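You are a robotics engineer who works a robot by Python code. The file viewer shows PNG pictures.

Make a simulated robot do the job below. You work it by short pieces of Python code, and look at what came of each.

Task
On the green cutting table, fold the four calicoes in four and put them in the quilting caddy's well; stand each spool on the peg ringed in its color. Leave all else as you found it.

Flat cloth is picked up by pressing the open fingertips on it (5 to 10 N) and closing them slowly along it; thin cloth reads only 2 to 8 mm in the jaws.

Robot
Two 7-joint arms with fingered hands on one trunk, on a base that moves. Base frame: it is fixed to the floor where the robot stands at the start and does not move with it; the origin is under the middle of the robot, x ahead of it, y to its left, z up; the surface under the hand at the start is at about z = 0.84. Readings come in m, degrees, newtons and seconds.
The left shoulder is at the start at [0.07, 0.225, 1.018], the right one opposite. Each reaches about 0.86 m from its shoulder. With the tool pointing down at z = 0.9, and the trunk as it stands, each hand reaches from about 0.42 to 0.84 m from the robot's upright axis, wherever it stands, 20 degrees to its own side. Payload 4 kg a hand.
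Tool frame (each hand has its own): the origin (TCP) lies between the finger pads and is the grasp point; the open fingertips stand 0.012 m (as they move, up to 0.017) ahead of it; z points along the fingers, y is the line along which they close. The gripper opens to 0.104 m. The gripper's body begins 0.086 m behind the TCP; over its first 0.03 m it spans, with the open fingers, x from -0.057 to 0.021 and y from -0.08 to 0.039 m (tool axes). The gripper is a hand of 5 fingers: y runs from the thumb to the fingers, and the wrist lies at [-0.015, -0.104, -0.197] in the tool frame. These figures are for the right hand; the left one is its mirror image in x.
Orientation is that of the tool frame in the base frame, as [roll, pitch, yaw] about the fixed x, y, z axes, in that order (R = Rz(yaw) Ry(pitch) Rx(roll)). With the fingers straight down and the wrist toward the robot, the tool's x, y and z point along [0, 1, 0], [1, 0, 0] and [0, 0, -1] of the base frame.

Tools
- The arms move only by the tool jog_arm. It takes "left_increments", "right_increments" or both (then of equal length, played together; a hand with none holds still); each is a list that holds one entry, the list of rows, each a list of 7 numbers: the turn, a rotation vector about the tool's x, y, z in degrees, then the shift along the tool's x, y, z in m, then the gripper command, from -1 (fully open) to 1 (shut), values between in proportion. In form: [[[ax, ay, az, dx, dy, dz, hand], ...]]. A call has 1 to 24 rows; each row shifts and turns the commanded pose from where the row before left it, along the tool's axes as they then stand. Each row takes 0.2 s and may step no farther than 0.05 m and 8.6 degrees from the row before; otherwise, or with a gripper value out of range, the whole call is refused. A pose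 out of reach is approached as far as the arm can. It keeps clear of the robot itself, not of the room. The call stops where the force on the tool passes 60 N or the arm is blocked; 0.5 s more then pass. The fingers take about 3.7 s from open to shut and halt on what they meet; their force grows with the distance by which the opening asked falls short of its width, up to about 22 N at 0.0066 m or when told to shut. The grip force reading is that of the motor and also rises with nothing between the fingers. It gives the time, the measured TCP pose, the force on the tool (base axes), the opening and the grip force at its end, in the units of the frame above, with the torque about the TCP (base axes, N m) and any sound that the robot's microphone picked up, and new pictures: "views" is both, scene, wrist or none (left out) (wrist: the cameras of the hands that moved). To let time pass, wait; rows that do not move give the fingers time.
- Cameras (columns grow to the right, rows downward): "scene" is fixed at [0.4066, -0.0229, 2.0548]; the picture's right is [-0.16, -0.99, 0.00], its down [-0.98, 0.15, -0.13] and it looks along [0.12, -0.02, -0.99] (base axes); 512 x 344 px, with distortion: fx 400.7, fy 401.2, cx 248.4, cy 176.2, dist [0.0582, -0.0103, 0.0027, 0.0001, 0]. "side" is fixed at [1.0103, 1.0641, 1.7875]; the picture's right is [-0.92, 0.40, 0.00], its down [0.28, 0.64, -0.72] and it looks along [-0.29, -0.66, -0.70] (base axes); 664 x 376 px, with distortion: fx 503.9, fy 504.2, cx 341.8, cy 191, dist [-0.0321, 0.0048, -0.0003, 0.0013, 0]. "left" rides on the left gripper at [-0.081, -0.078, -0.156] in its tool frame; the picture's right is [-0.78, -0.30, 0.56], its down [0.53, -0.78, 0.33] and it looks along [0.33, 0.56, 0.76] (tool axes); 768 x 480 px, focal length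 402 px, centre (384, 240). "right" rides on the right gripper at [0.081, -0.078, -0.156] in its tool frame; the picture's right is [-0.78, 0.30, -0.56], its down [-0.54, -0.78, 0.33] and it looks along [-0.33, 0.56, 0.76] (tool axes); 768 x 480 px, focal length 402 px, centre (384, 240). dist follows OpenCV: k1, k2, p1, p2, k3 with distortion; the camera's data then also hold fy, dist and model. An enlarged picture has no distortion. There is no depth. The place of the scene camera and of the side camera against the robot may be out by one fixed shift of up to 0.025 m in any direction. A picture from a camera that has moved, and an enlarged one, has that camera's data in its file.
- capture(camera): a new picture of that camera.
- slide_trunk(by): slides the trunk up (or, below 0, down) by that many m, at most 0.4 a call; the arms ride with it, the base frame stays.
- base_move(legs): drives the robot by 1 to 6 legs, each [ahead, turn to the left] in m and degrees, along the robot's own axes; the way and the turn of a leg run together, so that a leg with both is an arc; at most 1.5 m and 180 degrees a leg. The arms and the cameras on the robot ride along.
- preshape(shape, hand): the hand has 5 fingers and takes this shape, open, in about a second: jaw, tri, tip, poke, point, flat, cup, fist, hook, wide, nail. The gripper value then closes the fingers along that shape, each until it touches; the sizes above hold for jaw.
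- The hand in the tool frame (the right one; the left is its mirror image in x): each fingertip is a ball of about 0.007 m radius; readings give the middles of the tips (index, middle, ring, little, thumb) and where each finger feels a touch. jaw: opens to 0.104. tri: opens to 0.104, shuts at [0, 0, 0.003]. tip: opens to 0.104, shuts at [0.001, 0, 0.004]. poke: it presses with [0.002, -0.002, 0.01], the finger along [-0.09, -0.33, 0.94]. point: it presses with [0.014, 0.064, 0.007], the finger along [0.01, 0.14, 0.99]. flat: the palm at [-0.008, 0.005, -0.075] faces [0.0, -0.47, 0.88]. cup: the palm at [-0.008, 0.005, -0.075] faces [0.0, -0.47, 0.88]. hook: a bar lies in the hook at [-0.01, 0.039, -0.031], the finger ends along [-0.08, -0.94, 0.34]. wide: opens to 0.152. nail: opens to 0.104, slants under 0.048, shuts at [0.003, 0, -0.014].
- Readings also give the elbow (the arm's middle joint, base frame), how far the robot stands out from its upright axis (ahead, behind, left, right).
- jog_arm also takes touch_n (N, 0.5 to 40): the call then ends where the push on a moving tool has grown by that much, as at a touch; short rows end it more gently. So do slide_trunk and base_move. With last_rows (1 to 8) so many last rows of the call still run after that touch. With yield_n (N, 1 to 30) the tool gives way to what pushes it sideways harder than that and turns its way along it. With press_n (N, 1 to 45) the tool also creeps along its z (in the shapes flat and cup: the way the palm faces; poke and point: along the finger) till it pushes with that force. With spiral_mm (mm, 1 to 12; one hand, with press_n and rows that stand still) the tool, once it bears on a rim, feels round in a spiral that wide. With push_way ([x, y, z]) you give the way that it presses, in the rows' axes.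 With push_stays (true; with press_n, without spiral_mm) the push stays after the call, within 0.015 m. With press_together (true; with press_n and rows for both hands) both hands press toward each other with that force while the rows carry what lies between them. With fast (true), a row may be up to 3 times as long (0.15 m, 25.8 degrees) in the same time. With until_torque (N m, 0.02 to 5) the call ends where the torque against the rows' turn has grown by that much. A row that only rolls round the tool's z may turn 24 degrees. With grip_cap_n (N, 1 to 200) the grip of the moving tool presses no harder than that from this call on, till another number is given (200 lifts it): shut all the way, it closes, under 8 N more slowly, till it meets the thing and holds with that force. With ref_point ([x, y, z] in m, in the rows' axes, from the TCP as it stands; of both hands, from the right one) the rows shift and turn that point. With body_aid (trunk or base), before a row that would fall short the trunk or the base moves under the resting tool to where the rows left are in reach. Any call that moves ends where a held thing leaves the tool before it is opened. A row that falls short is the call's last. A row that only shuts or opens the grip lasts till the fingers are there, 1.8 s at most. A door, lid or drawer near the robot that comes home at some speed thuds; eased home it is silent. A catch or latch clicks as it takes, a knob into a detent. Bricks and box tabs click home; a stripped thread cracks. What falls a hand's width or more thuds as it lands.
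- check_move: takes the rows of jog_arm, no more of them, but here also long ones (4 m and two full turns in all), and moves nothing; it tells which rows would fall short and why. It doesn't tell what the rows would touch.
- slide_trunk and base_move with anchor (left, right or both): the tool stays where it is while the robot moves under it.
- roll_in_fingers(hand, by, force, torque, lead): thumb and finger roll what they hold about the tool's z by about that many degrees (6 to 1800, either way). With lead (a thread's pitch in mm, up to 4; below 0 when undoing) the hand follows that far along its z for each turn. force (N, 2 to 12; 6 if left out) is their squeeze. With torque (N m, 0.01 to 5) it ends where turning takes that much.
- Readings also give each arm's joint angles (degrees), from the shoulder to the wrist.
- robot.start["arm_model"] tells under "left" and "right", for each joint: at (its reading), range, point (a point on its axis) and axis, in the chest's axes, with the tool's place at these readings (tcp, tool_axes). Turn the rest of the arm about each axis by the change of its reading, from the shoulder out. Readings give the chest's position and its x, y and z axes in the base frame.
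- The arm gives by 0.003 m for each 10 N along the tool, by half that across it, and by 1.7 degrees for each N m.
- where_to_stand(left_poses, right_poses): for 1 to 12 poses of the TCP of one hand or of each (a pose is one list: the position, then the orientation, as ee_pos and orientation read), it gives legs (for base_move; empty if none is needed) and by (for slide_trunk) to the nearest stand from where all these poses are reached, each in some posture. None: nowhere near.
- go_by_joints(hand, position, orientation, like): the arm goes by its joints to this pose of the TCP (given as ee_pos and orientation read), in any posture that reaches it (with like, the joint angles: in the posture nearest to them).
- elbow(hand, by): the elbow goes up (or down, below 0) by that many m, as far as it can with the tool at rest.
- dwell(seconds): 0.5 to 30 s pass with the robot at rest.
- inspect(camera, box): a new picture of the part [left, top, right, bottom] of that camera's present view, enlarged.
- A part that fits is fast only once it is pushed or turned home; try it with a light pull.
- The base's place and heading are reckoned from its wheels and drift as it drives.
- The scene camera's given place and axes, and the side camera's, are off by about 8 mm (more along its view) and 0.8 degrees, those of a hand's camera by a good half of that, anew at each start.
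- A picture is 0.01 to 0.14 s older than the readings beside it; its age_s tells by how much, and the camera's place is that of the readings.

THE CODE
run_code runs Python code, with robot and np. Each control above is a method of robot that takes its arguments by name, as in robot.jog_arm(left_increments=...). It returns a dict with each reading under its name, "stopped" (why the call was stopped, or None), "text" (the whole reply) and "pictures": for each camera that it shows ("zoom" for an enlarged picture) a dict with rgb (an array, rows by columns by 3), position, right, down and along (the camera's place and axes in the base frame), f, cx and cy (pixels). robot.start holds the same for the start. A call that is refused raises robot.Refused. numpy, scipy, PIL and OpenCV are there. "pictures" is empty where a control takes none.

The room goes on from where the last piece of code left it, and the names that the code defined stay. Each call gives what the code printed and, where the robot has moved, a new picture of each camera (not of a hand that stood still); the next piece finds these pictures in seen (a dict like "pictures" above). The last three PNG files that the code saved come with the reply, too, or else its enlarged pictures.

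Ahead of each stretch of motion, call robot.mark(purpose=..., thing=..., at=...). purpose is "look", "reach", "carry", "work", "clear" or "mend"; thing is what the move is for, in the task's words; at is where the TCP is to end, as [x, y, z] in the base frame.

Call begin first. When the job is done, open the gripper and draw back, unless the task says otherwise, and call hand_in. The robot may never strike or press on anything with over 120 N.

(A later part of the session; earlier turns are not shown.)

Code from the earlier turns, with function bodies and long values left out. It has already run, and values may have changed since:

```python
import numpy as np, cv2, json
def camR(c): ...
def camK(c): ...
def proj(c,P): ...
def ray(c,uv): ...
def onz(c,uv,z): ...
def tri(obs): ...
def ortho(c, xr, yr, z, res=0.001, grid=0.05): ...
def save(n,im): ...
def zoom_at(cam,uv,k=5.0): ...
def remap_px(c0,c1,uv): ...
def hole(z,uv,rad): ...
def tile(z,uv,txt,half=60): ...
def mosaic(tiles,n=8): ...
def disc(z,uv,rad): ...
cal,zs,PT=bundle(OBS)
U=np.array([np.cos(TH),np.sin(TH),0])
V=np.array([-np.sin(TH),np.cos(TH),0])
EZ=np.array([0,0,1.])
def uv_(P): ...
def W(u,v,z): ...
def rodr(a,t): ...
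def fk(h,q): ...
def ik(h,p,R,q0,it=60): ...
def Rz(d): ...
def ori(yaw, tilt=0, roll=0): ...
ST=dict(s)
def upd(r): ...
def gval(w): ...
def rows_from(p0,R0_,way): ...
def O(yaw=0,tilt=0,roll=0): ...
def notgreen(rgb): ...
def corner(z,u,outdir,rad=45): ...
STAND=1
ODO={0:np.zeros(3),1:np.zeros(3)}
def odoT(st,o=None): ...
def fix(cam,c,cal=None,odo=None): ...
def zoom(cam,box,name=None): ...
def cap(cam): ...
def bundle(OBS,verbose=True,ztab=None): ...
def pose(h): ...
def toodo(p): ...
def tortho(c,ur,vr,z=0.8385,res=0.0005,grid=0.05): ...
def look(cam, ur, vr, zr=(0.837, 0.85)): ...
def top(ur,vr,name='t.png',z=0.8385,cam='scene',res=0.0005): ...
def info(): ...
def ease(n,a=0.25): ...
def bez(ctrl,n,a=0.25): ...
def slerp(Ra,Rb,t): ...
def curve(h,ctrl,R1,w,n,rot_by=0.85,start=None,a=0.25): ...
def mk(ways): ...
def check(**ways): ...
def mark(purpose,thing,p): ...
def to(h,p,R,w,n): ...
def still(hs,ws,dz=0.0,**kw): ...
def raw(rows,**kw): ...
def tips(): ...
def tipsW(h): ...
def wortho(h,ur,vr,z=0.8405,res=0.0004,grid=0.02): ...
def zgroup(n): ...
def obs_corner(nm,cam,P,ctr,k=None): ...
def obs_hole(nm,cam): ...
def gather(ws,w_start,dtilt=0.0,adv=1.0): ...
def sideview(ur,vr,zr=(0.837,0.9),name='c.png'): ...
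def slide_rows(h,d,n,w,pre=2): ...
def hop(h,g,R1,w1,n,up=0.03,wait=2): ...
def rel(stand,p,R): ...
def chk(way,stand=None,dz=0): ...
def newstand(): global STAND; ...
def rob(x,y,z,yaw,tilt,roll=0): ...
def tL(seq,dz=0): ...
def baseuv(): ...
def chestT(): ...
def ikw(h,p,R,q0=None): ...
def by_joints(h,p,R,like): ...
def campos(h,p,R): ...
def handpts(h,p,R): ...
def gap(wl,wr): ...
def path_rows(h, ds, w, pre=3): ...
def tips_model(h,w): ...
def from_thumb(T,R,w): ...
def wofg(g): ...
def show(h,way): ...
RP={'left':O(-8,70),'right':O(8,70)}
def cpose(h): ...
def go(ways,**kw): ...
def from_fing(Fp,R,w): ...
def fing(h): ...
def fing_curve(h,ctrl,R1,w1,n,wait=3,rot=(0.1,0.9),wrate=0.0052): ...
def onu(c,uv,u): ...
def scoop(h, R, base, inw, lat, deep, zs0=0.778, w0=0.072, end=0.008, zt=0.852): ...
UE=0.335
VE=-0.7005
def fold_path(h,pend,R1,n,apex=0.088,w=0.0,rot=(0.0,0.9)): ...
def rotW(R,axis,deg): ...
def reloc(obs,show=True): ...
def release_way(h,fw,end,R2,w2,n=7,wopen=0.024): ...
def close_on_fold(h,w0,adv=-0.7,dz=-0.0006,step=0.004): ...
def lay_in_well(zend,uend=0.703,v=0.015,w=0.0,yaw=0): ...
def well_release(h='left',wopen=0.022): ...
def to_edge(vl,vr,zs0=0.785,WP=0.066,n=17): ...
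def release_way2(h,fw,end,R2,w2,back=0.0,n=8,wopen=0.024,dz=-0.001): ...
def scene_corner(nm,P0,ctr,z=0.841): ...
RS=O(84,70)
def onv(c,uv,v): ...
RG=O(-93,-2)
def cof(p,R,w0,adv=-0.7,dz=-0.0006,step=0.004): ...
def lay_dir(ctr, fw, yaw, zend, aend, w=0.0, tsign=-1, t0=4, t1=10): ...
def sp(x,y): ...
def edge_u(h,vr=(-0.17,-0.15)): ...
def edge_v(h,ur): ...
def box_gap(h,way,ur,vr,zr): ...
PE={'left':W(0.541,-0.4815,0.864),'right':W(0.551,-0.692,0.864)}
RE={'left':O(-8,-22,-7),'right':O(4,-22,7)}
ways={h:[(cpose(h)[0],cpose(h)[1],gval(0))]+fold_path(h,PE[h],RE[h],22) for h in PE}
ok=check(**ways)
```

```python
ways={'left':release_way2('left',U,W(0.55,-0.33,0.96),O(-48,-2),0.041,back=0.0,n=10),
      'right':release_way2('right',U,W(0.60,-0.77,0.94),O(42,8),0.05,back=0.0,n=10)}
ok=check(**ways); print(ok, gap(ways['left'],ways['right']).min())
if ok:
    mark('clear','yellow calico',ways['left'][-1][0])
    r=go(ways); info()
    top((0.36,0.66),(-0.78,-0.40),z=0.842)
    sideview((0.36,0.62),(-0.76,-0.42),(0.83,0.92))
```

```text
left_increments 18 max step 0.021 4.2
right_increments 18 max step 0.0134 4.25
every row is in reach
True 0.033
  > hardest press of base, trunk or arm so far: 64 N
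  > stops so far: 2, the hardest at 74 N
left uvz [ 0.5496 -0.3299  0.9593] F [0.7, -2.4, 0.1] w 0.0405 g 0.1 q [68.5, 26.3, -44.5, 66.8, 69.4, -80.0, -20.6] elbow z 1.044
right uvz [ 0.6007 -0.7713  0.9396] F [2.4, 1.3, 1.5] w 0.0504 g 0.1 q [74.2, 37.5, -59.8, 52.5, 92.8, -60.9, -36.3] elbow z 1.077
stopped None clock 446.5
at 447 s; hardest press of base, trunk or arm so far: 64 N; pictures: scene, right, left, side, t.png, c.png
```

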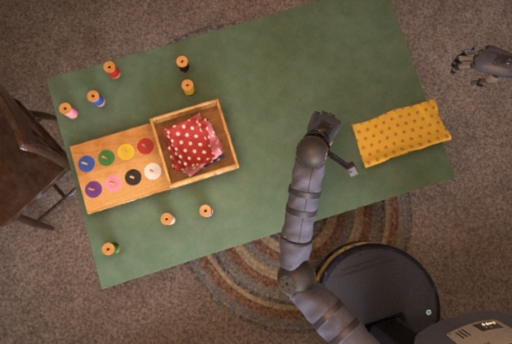

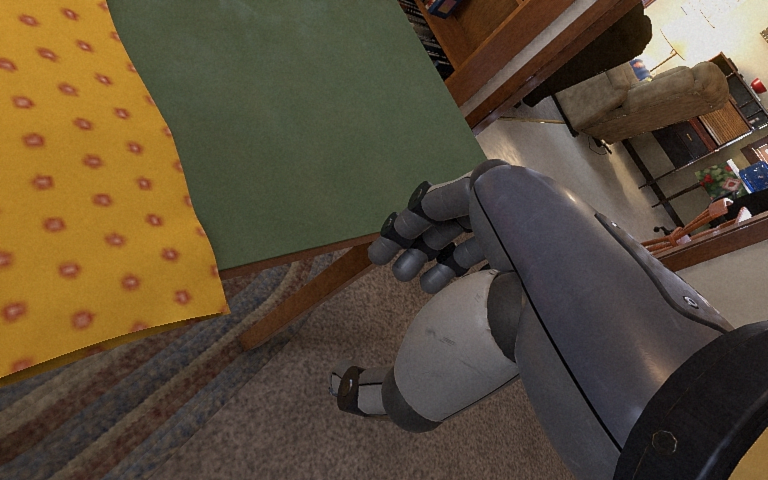

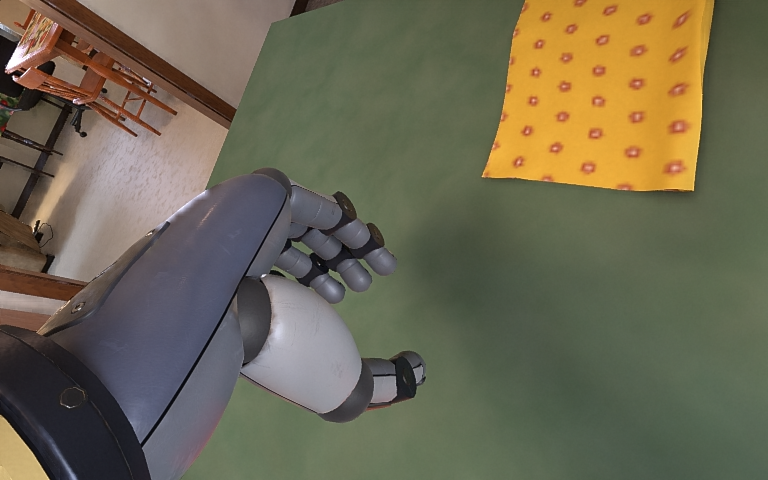

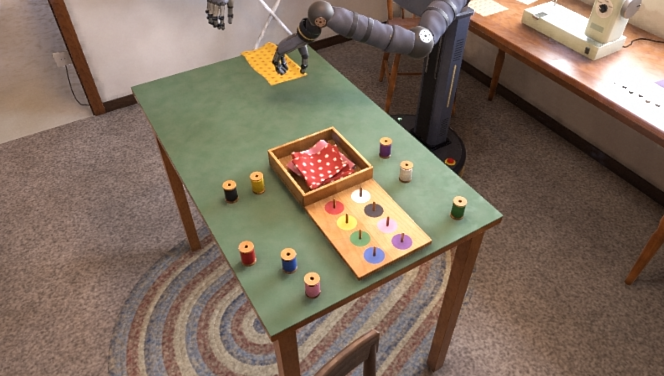

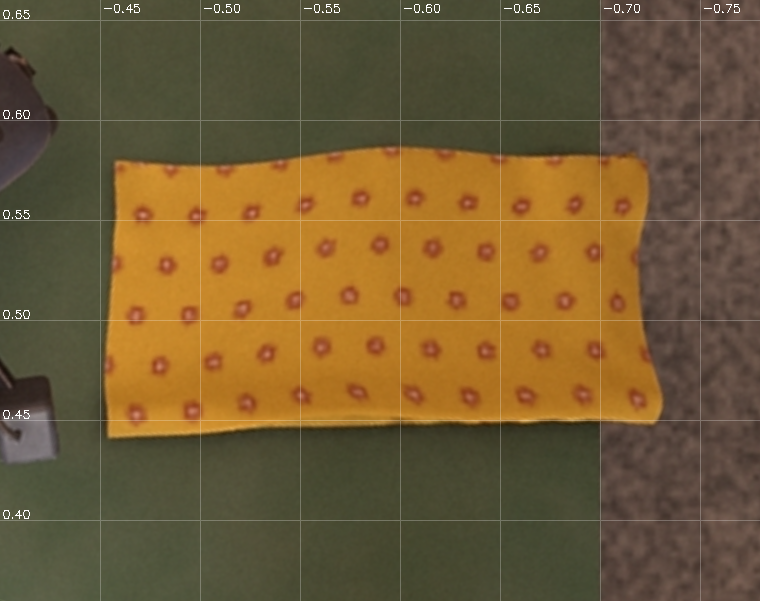

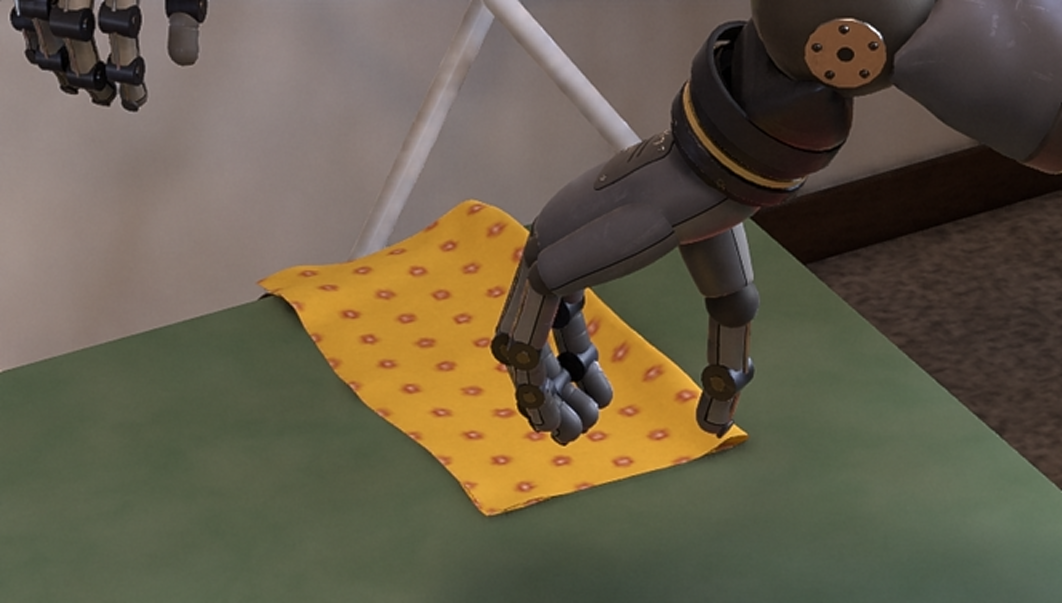

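```python
cY3=W(0.513,-0.59,0.842)
o=scene_corner('yFL3',W(0.579,-0.4575,0.842),cY3,z=0.843)
mark('reach','yellow calico',W(0.51,-0.74,0.82))
r=upd(robot.base_move(legs=[[0.172,-0.2]],anchor='both')); print(r['stopped'],r['text'].split('\n')[-1:]); newstand(); info(); print(baseuv(),uv_(np.array(ST['left_elbow'])))
ev=[edge_v('right',(0.60,0.64)),edge_v('right',(0.66,0.70))]; print(ev)
ol=obs_corner('yFL3','left',PT['yFL3'],cY3); Pm=np.ravel(onz(fix('left',ol[2]),ol[3],0.843)); print(uv_(Pm))
save('m.png',mosaic([tile(ol[2],ol[3],'l'),tile(o[2],o[3],'s')]))
```

```text
yFL3 [ 0.579  -0.4569]
None ['stops so far: 2, the hardest at 74 N']
left uvz [ 0.5567 -0.3306  0.9585] F [0.1, -0.3, -1.4] w 0.0405 g 0.1 q [52.5, 47.4, -39.6, 116.0, 72.0, -83.2, 5.1] elbow z 1.013
right uvz [ 0.6067 -0.7725  0.9391] F [0.6, 0.6, 0.2] w 0.0504 g 0.0 q [61.6, 69.4, -59.8, 105.6, 89.4, -51.6, -10.7] elbow z 1.088
stopped None clock 450.8
(array([ 0.0604, -0.495 ]), np.float64(-0.1488596247027809)) [ 0.3171 -0.0428]
[np.float64(-0.7009000000000001), np.float64(-0.7011000000000001)]
[ 0.5811 -0.4553]
at 451 s; hardest press of base, trunk or arm so far: 64 N; pictures: scene, right, left, side, m.png
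```

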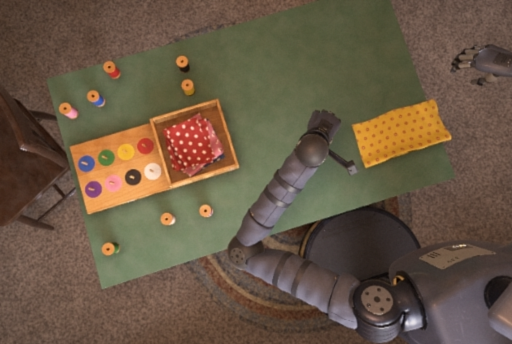

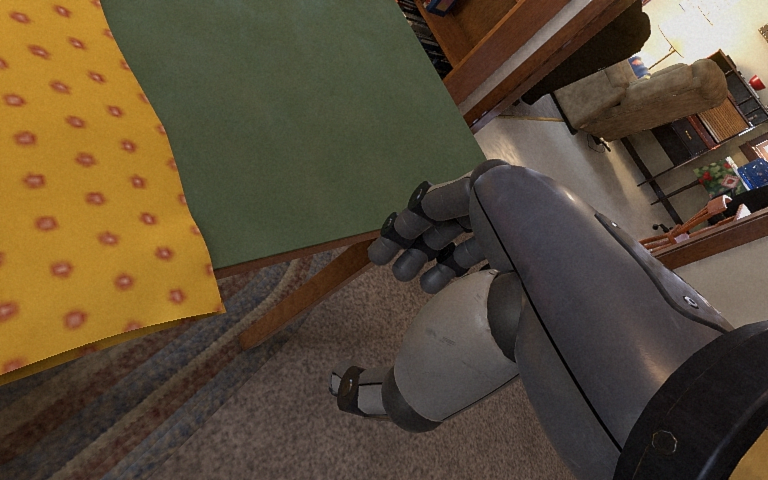

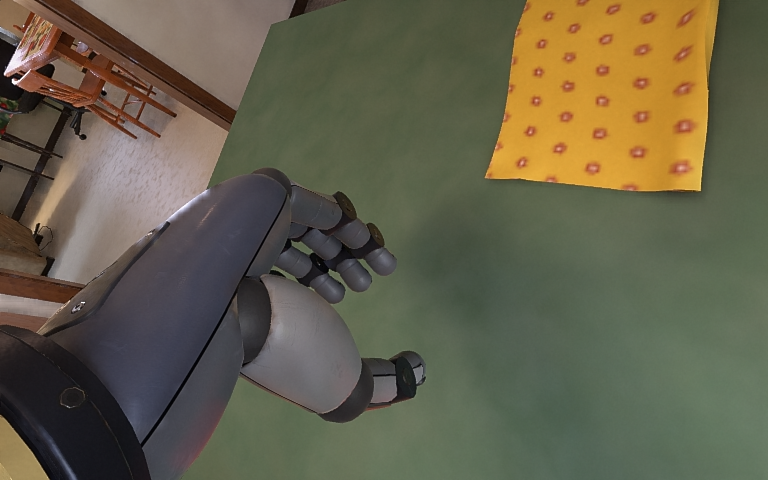

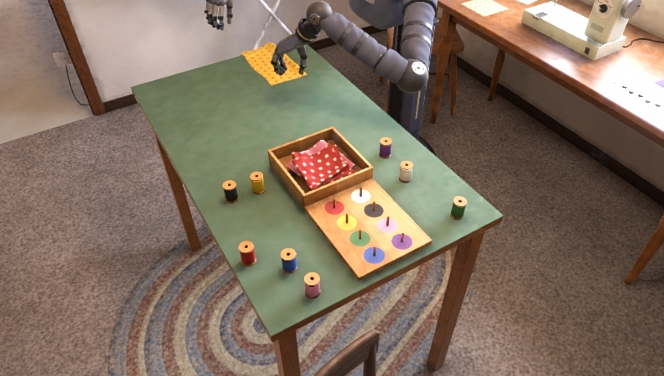

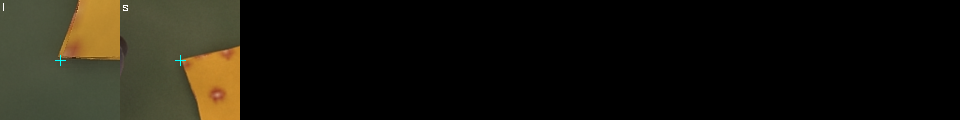

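```python
ODO[STAND][:2]+=(-U*0.002)[:2]
um=0.510
g=from_thumb(W(um,-0.752,0.783),RS,0.068)
wr=curve('right',[W(0.56,-0.80,0.91),g-V*0.03+EZ*0.02,g],RS,0.068,15)
wl=curve('left',[W(0.56,-0.30,0.965),W(0.565,-0.275,0.97)],O(-63),0.041,15)
if check(left=wl,right=wr):
    mark('reach','yellow calico',g)
    r=go({'left':wl,'right':wr}); info(); print(uv_(np.array(ST['left_elbow'])),uv_(np.array(ST['right_elbow'])))
    z1=zoom('right',[200,160,520,400]); save('a.png',z1['rgb']); cz=fix('right',z1)
```

```text
left_increments 15 max step 0.0047 1.16
right_increments 15 max step 0.0135 5.81
every row is in reach
  > hardest press of base, trunk or arm so far: 64 N
  > stops so far: 2, the hardest at 74 N
left uvz [ 0.5625 -0.2752  0.9712] F [0.7, -3.7, -1.9] w 0.0405 g 0.1 q [51.4, 52.8, -33.9, 107.4, 87.6, -83.3, -20.6] elbow z 1.025
right uvz [ 0.5088 -0.74    0.8239] F [4.1, 0.0, 0.0] w 0.0656 g 0.0 q [13.5, 36.4, -12.4, 62.9, 145.7, -95.3, -104.5] elbow z 0.886
stopped None clock 454.9
[ 0.2958 -0.0217] [ 0.2129 -0.9208]
at 455 s; hardest press of base, trunk or arm so far: 64 N; pictures: scene, right, left, side, a.png
```

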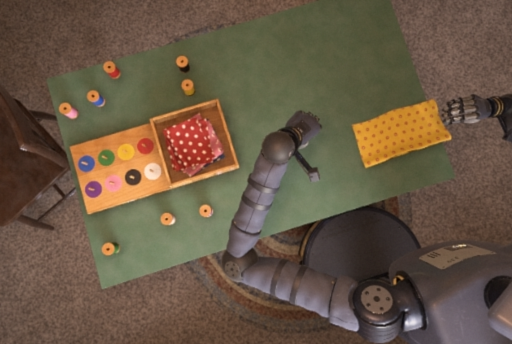

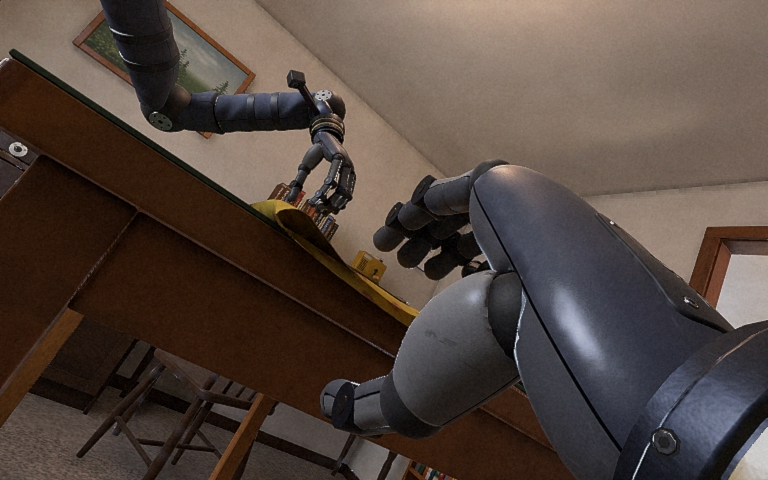

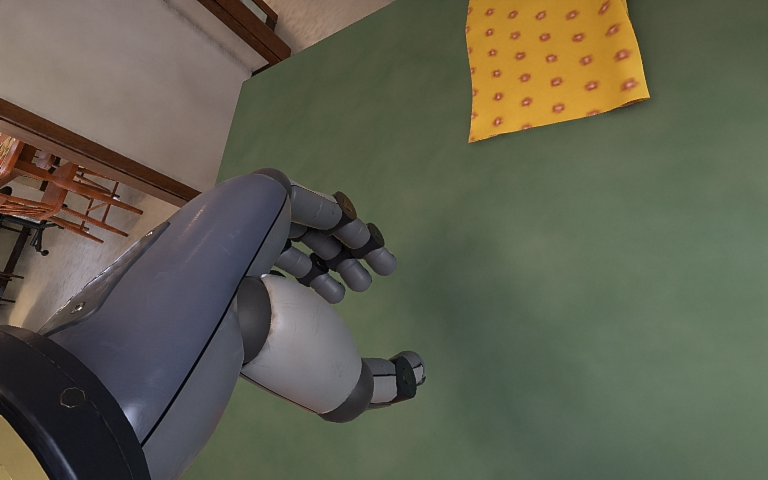

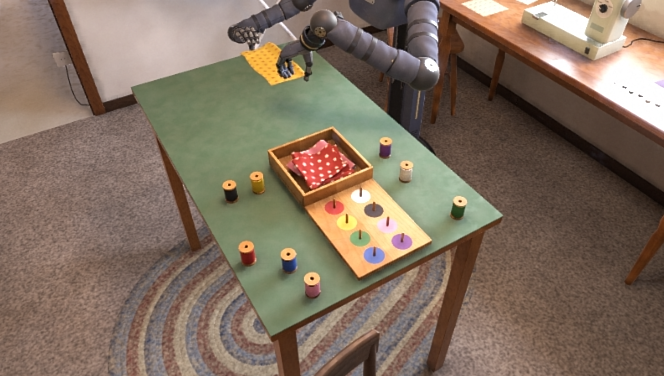

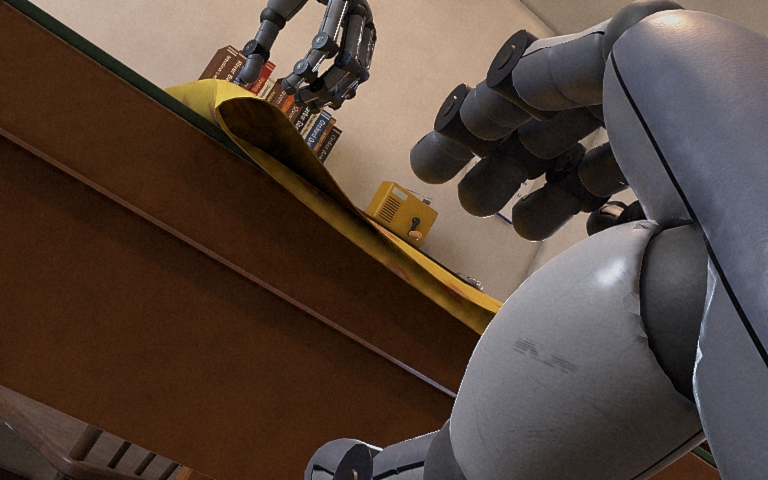

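```python
for px in[(300,203),(360,250),(420,290)]: print('low',onv(cz,px,-0.722))
ws=scoop('right',RS,W(um,VE+0.001,0),V,0,0.0,zs0=0.783,w0=0.068,end=0.012)
ws=[ws[0],ws[1]]+ws[3:]
if check(right=ws):
    r=go({'right':ws+[ws[-1]]}); info()
    z1=zoom('right',[220,200,500,400]); save('a.png',z1['rgb'])
    top((0.40,0.62),(-0.80,-0.42),z=0.845)
```

```text
low [ 0.4765 -0.722   0.8322]
low [ 0.4967 -0.722   0.8305]
low [ 0.5176 -0.722   0.8302]
right_increments 17 max step 0.015 0.29
every row is in reach
  > hardest press of base, trunk or arm so far: 64 N
  > stops so far: 2, the hardest at 74 N
left uvz [ 0.5632 -0.2749  0.9709] F [-0.2, -4.0, -2.6] w 0.0405 g 0.1 q [51.4, 52.8, -33.9, 107.3, 87.7, -83.3, -20.6] elbow z 1.025
right uvz [ 0.5099 -0.7008  0.8598] F [2.7, -0.5, 0.7] w 0.0 g 8.9 q [10.8, 35.5, -10.5, 75.3, 144.4, -87.0, -98.5] elbow z 0.88
stopped None clock 459.0
at 460 s; hardest press of base, trunk or arm so far: 64 N; pictures: scene, right, side, a.png, t.png
```

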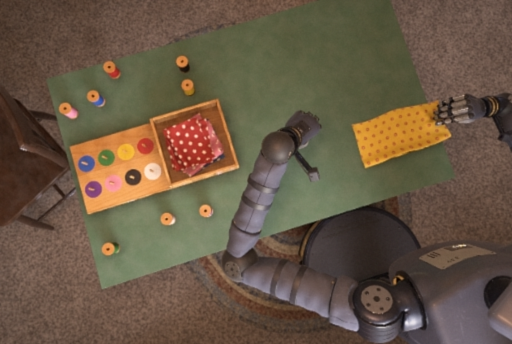

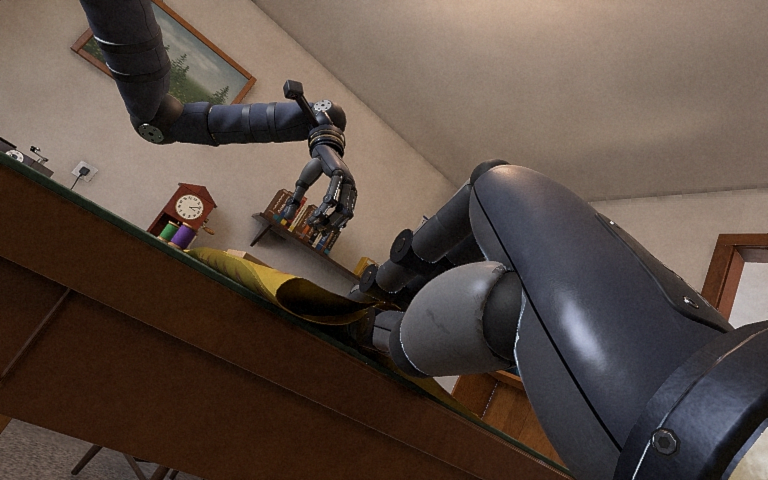

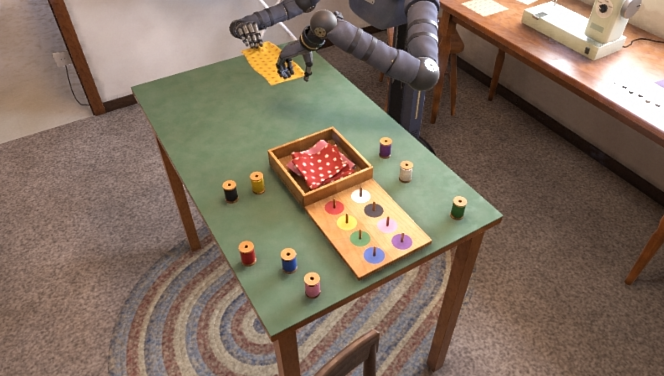

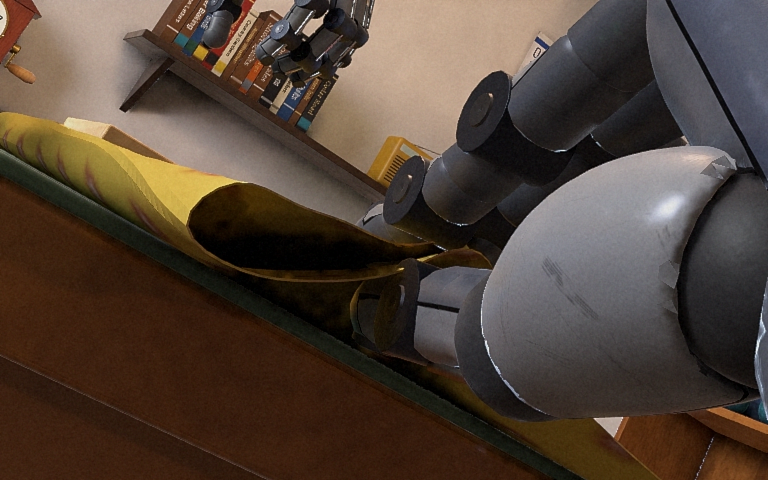

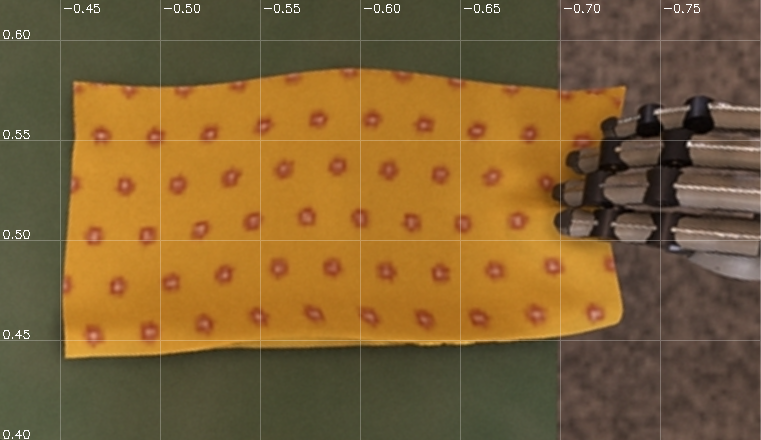

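```python
p,R=cpose('right')
wf=[(p,R,gval(0))]+fold_path('right',W(0.507,-0.460,0.868),O(89,-24),22,apex=0.094)
pl,Rl=pose('left')
print(gap([(pl,Rl,gval(0.041))]*len(wf),wf).min())
if check(right=wf):
    mark('work','yellow calico',wf[-1][0])
    r=go({'right':wf}); info(); print(uv_(np.array(ST['right_elbow'])))
    save('a.png',wortho('right',(0.40,0.62),(-0.64,-0.40),z=0.847))
    sideview((0.40,0.62),(-0.66,-0.40),(0.83,0.92))
```

```text
0.088
right_increments 23 max step 0.0161 4.75
every row is in reach
  > hardest press of base, trunk or arm so far: 64 N
  > stops so far: 2, the hardest at 74 N
left uvz [ 0.5632 -0.2747  0.9708] F [-1.6, -3.1, -0.5] w 0.0405 g 0.1 q [51.3, 52.8, -34.0, 107.3, 87.6, -83.2, -20.7] elbow z 1.025
right uvz [ 0.5069 -0.4599  0.8688] F [0.3, 0.6, 3.1] w 0.0 g 15.3 q [66.1, 10.8, -70.8, 93.8, 69.8, -92.2, -12.8] elbow z 1.016
stopped None clock 464.8
[ 0.4327 -0.7695]
at 465 s; hardest press of base, trunk or arm so far: 64 N; pictures: scene, right, side, a.png, c.png
```

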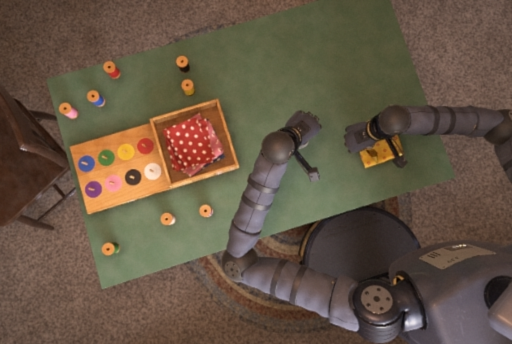

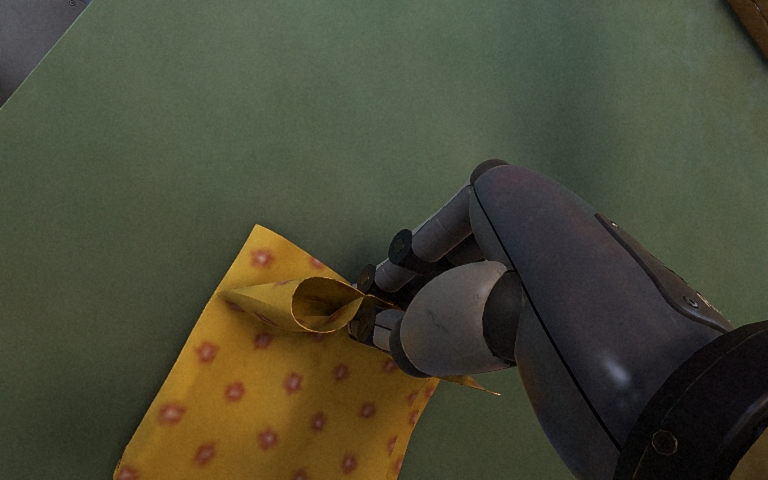

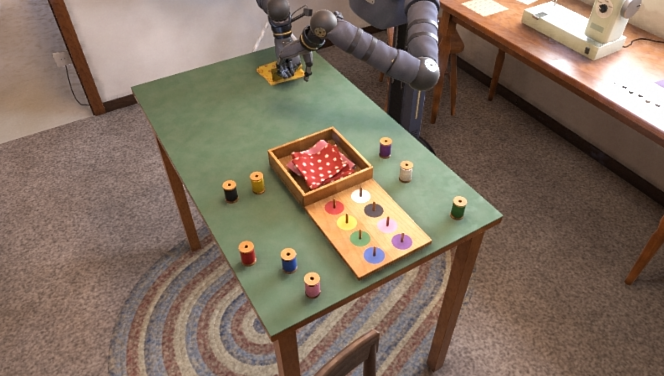

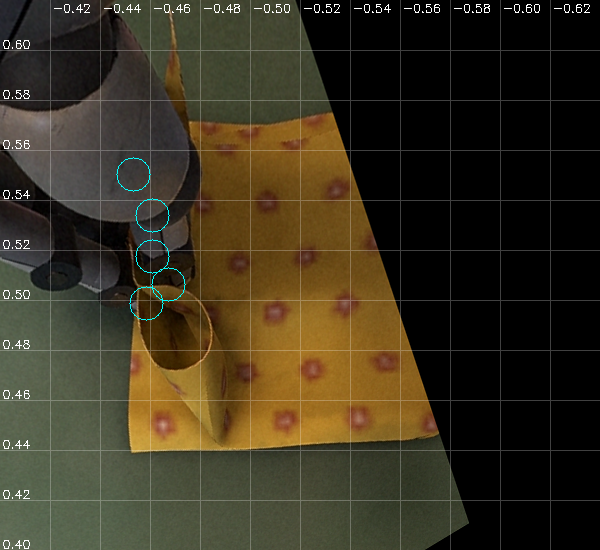

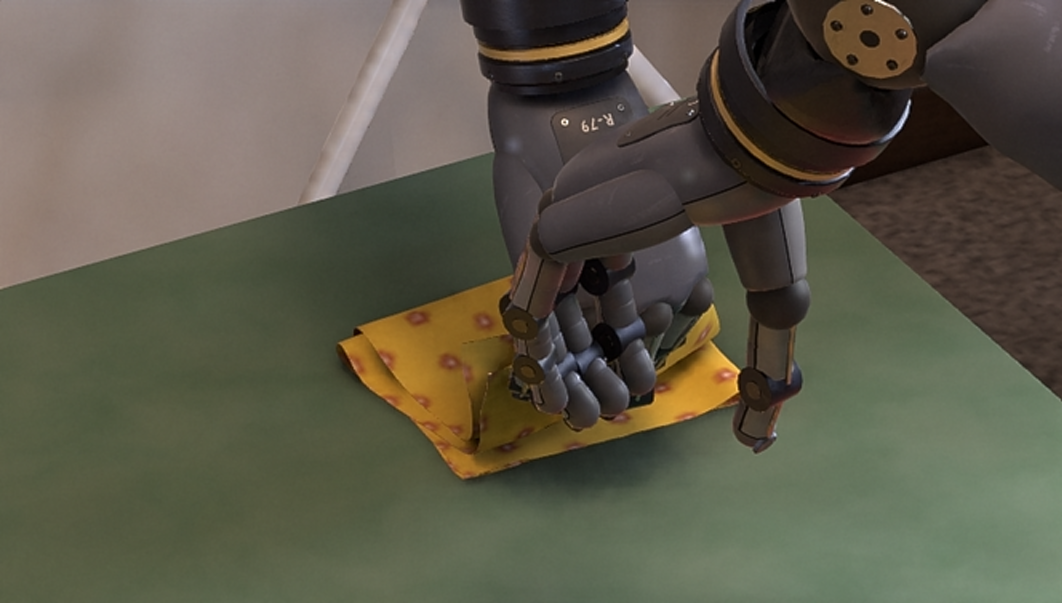

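```python
wrel=release_way('right',V,W(0.55,-0.56,0.945),O(95,5),0.012)
print(gap([(pl,Rl,gval(0.041))]*8,wrel[:8]).min())
mark('clear','yellow calico',wrel[7][0])
r=go({'right':wrel[:8]}); info()
save('a.png',wortho('right',(0.40,0.62),(-0.62,-0.38),z=0.847))
sideview((0.40,0.62),(-0.64,-0.38),(0.83,0.92))
```

```text
0.066
  > hardest press of base, trunk or arm so far: 64 N
  > stops so far: 2, the hardest at 74 N
left uvz [ 0.5631 -0.2748  0.9708] F [-1.5, -3.1, -0.5] w 0.0405 g 0.1 q [51.3, 52.8, -34.0, 107.3, 87.6, -83.2, -20.7] elbow z 1.025
right uvz [ 0.5064 -0.4271  0.8991] F [1.0, -0.2, 1.3] w 0.0246 g 0.0 q [64.4, 11.2, -64.8, 95.9, 72.2, -86.2, -13.6] elbow z 1.009
stopped None clock 467.8
at 468 s; hardest press of base, trunk or arm so far: 64 N; pictures: scene, right, side, a.png, c.png
```

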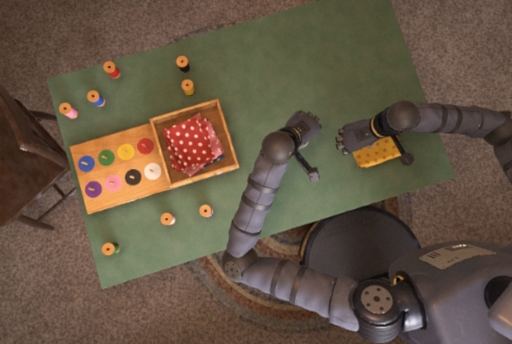

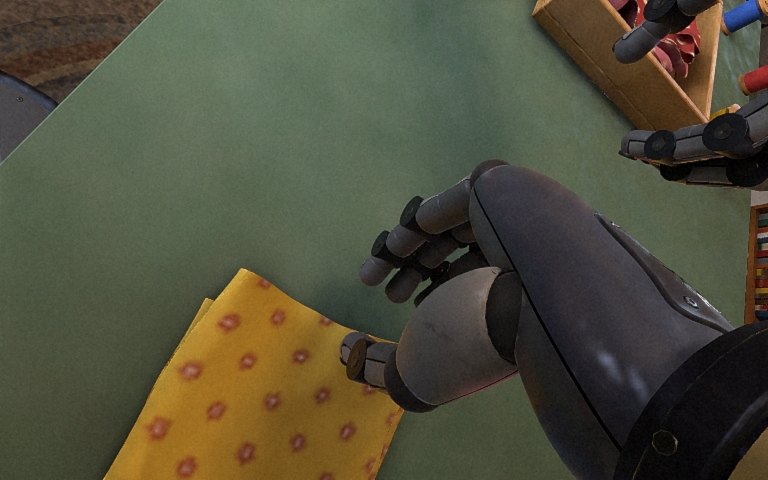

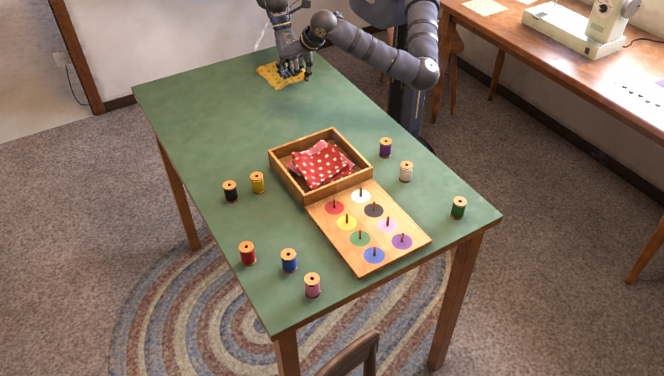

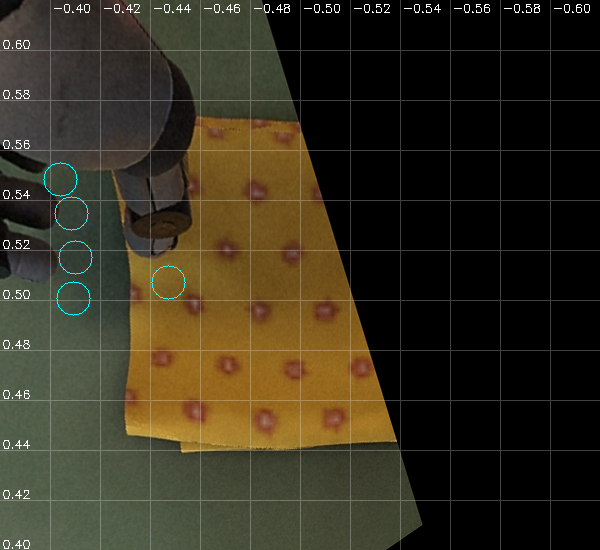

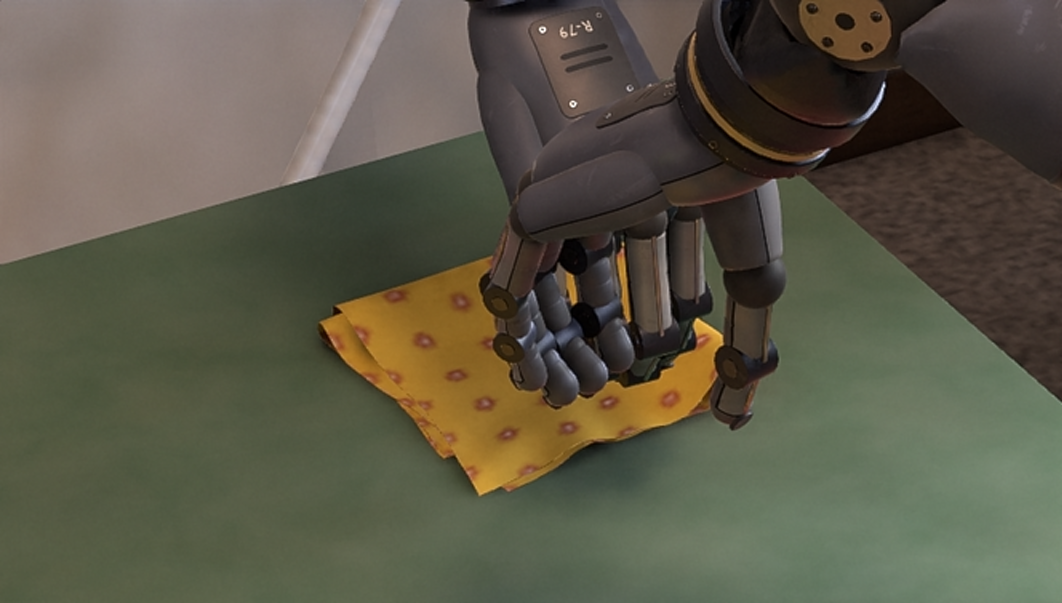

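```python
wr=curve('right',[W(0.52,-0.45,0.955),W(0.55,-0.64,0.99),W(0.53,-0.77,1.01)],O(35,5),0.03,18)
wl=curve('left',[W(0.56,-0.30,0.965),W(0.515,-0.50,0.955),W(0.510,-0.568,0.905)],RG,0.041,15)
pl,Rl=cpose('left'); wl=[(pl,Rl,gval(0.041))]*5+wl; wr=wr+[wr[-1]]*2
print(gap(wl,wr).min())
if check(left=wl,right=wr):
    mark('reach','yellow calico',W(0.510,-0.57,0.8535))
    r=go({'left':wl,'right':wr}); info(); print(uv_(np.array(ST['left_elbow'])),uv_(np.array(ST['right_elbow'])))
    save('a.png',wortho('left',(0.40,0.62),(-0.66,-0.42),z=0.848))
    sideview((0.40,0.62),(-0.64,-0.38),(0.83,0.92))
```

```text
0.071
left_increments 20 max step 0.025 2.38
right_increments 20 max step 0.0251 3.71
every row is in reach
  > hardest press of base, trunk or arm so far: 64 N
  > stops so far: 2, the hardest at 74 N
left uvz [ 0.5089 -0.5675  0.904 ] F [0.1, -1.0, -0.5] w 0.0405 g 0.1 q [58.2, 13.3, -57.8, 97.8, 73.4, -82.5, -22.3] elbow z 0.981
right uvz [ 0.53   -0.7707  1.0094] F [0.7, 1.4, 1.4] w 0.0301 g 0.1 q [45.1, 73.6, -28.9, 122.8, 83.9, -69.0, 7.6] elbow z 1.083
stopped None clock 472.3
[ 0.4072 -0.2168] [ 0.2173 -1.0426]
at 472 s; hardest press of base, trunk or arm so far: 64 N; pictures: scene, right, left, side, a.png, c.png
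```

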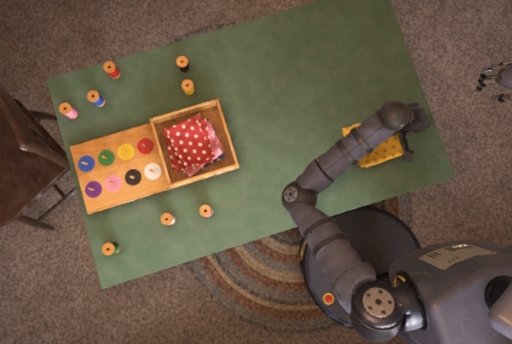

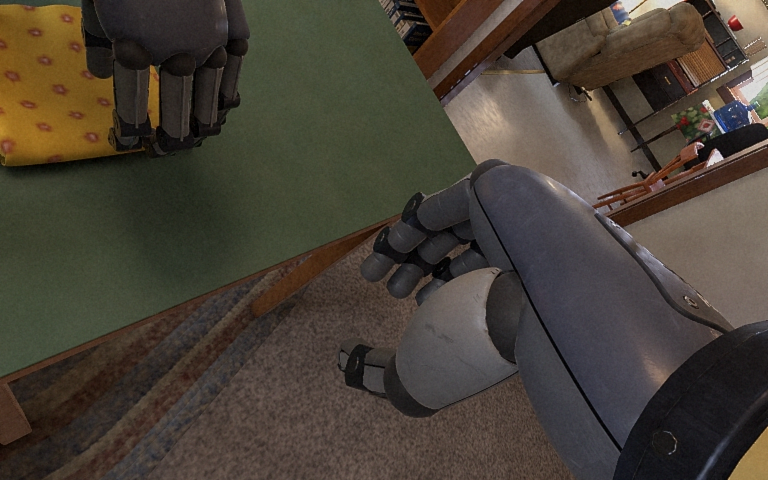

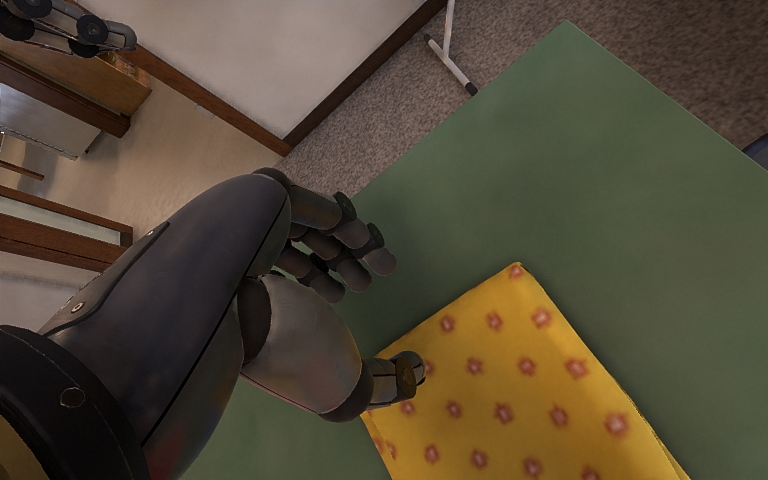

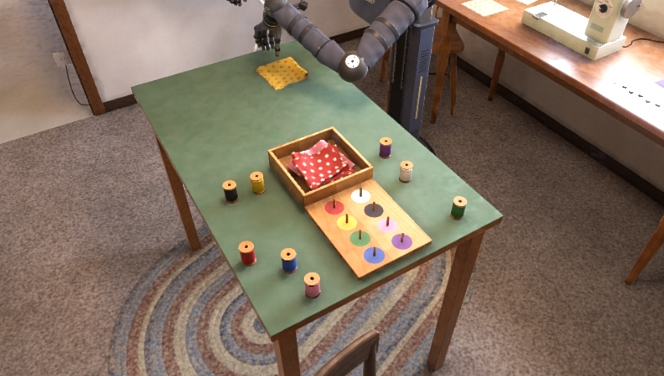

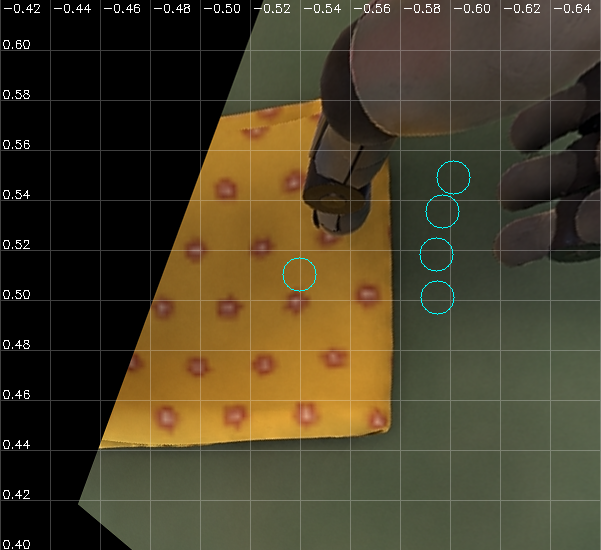

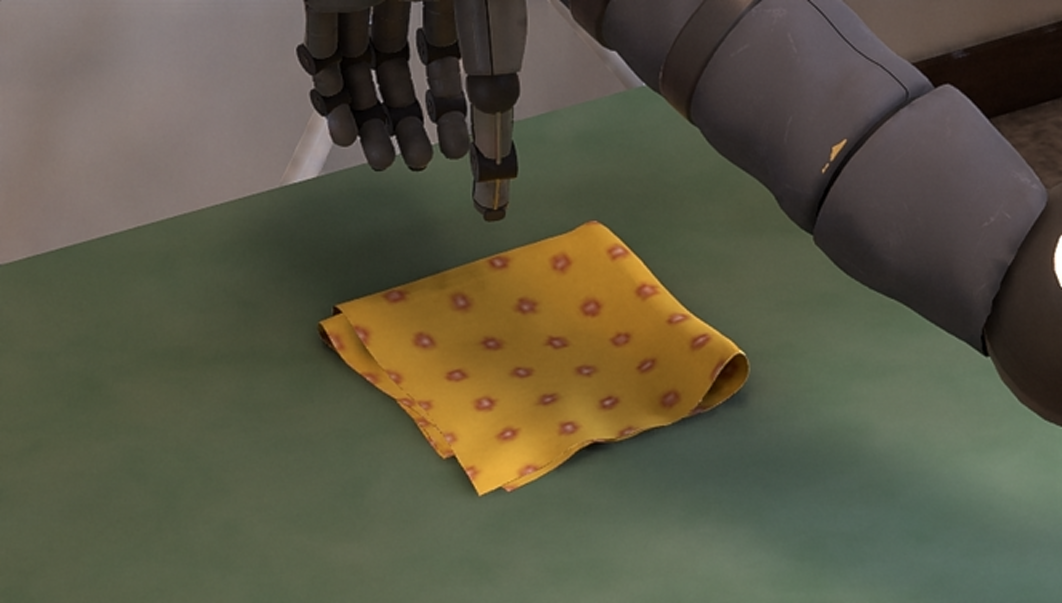

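```python
wd=[(W(0.508,-0.568,z),RG,gval(0.041)) for z in(0.890,0.875,0.863,0.856,0.8535)]
wc=cof(wd[-1][0],RG,0.0405)
r=go({'left':wd+wc},grip_cap_n=200); info()
p,R=cpose('left')
mark('carry','yellow calico',W(0.66,0.0,1.06))
r=go({'left':[(p+EZ*z+V*dv,R,gval(0)) for z,dv in((0.0,0),(0.005,0.0),(0.014,0.002),(0.027,0.006),(0.042,0.012))]}); info()
sideview((0.40,0.62),(-0.64,-0.38),(0.83,0.92))
top((0.53,0.80),(-0.12,0.15),z=0.89,res=0.0004)
z=look('side',(0.54,0.80),(-0.10,0.14),(0.85,0.95)); save('a.png',cv2.resize(z['rgb'],None,fx=1.6,fy=1.6,interpolation=cv2.INTER_CUBIC))
```

```text
> hardest press of base, trunk or arm so far: 64 N
  > stops so far: 2, the hardest at 74 N
left uvz [ 0.5087 -0.5537  0.8534] F [0.0, -3.6, -0.1] w 0.0059 g 22.0 q [53.0, 16.2, -59.6, 97.7, 70.7, -78.2, -26.1] elbow z 0.958
right uvz [ 0.53   -0.7706  1.0094] F [0.5, 1.5, 1.4] w 0.0301 g 0.0 q [45.1, 73.6, -28.9, 122.9, 83.8, -69.0, 7.6] elbow z 1.083
stopped None clock 476.1
  > hardest press of base, trunk or arm so far: 64 N
  > stops so far: 2, the hardest at 74 N
left uvz [ 0.5089 -0.5424  0.8954] F [-0.2, -2.3, -2.1] w 0.002 g 22.3 q [56.4, 17.3, -56.8, 100.5, 74.1, -82.2, -23.5] elbow z 0.975
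right uvz [ 0.53   -0.7706  1.0094] F [0.7, 1.4, 1.2] w 0.0301 g 0.0 q [45.1, 73.6, -28.9, 122.9, 83.9, -69.0, 7.6] elbow z 1.083
stopped None clock 477.7
at 478 s; hardest press of base, trunk or arm so far: 64 N; pictures: scene, left, side, c.png, t.png, a.png
```

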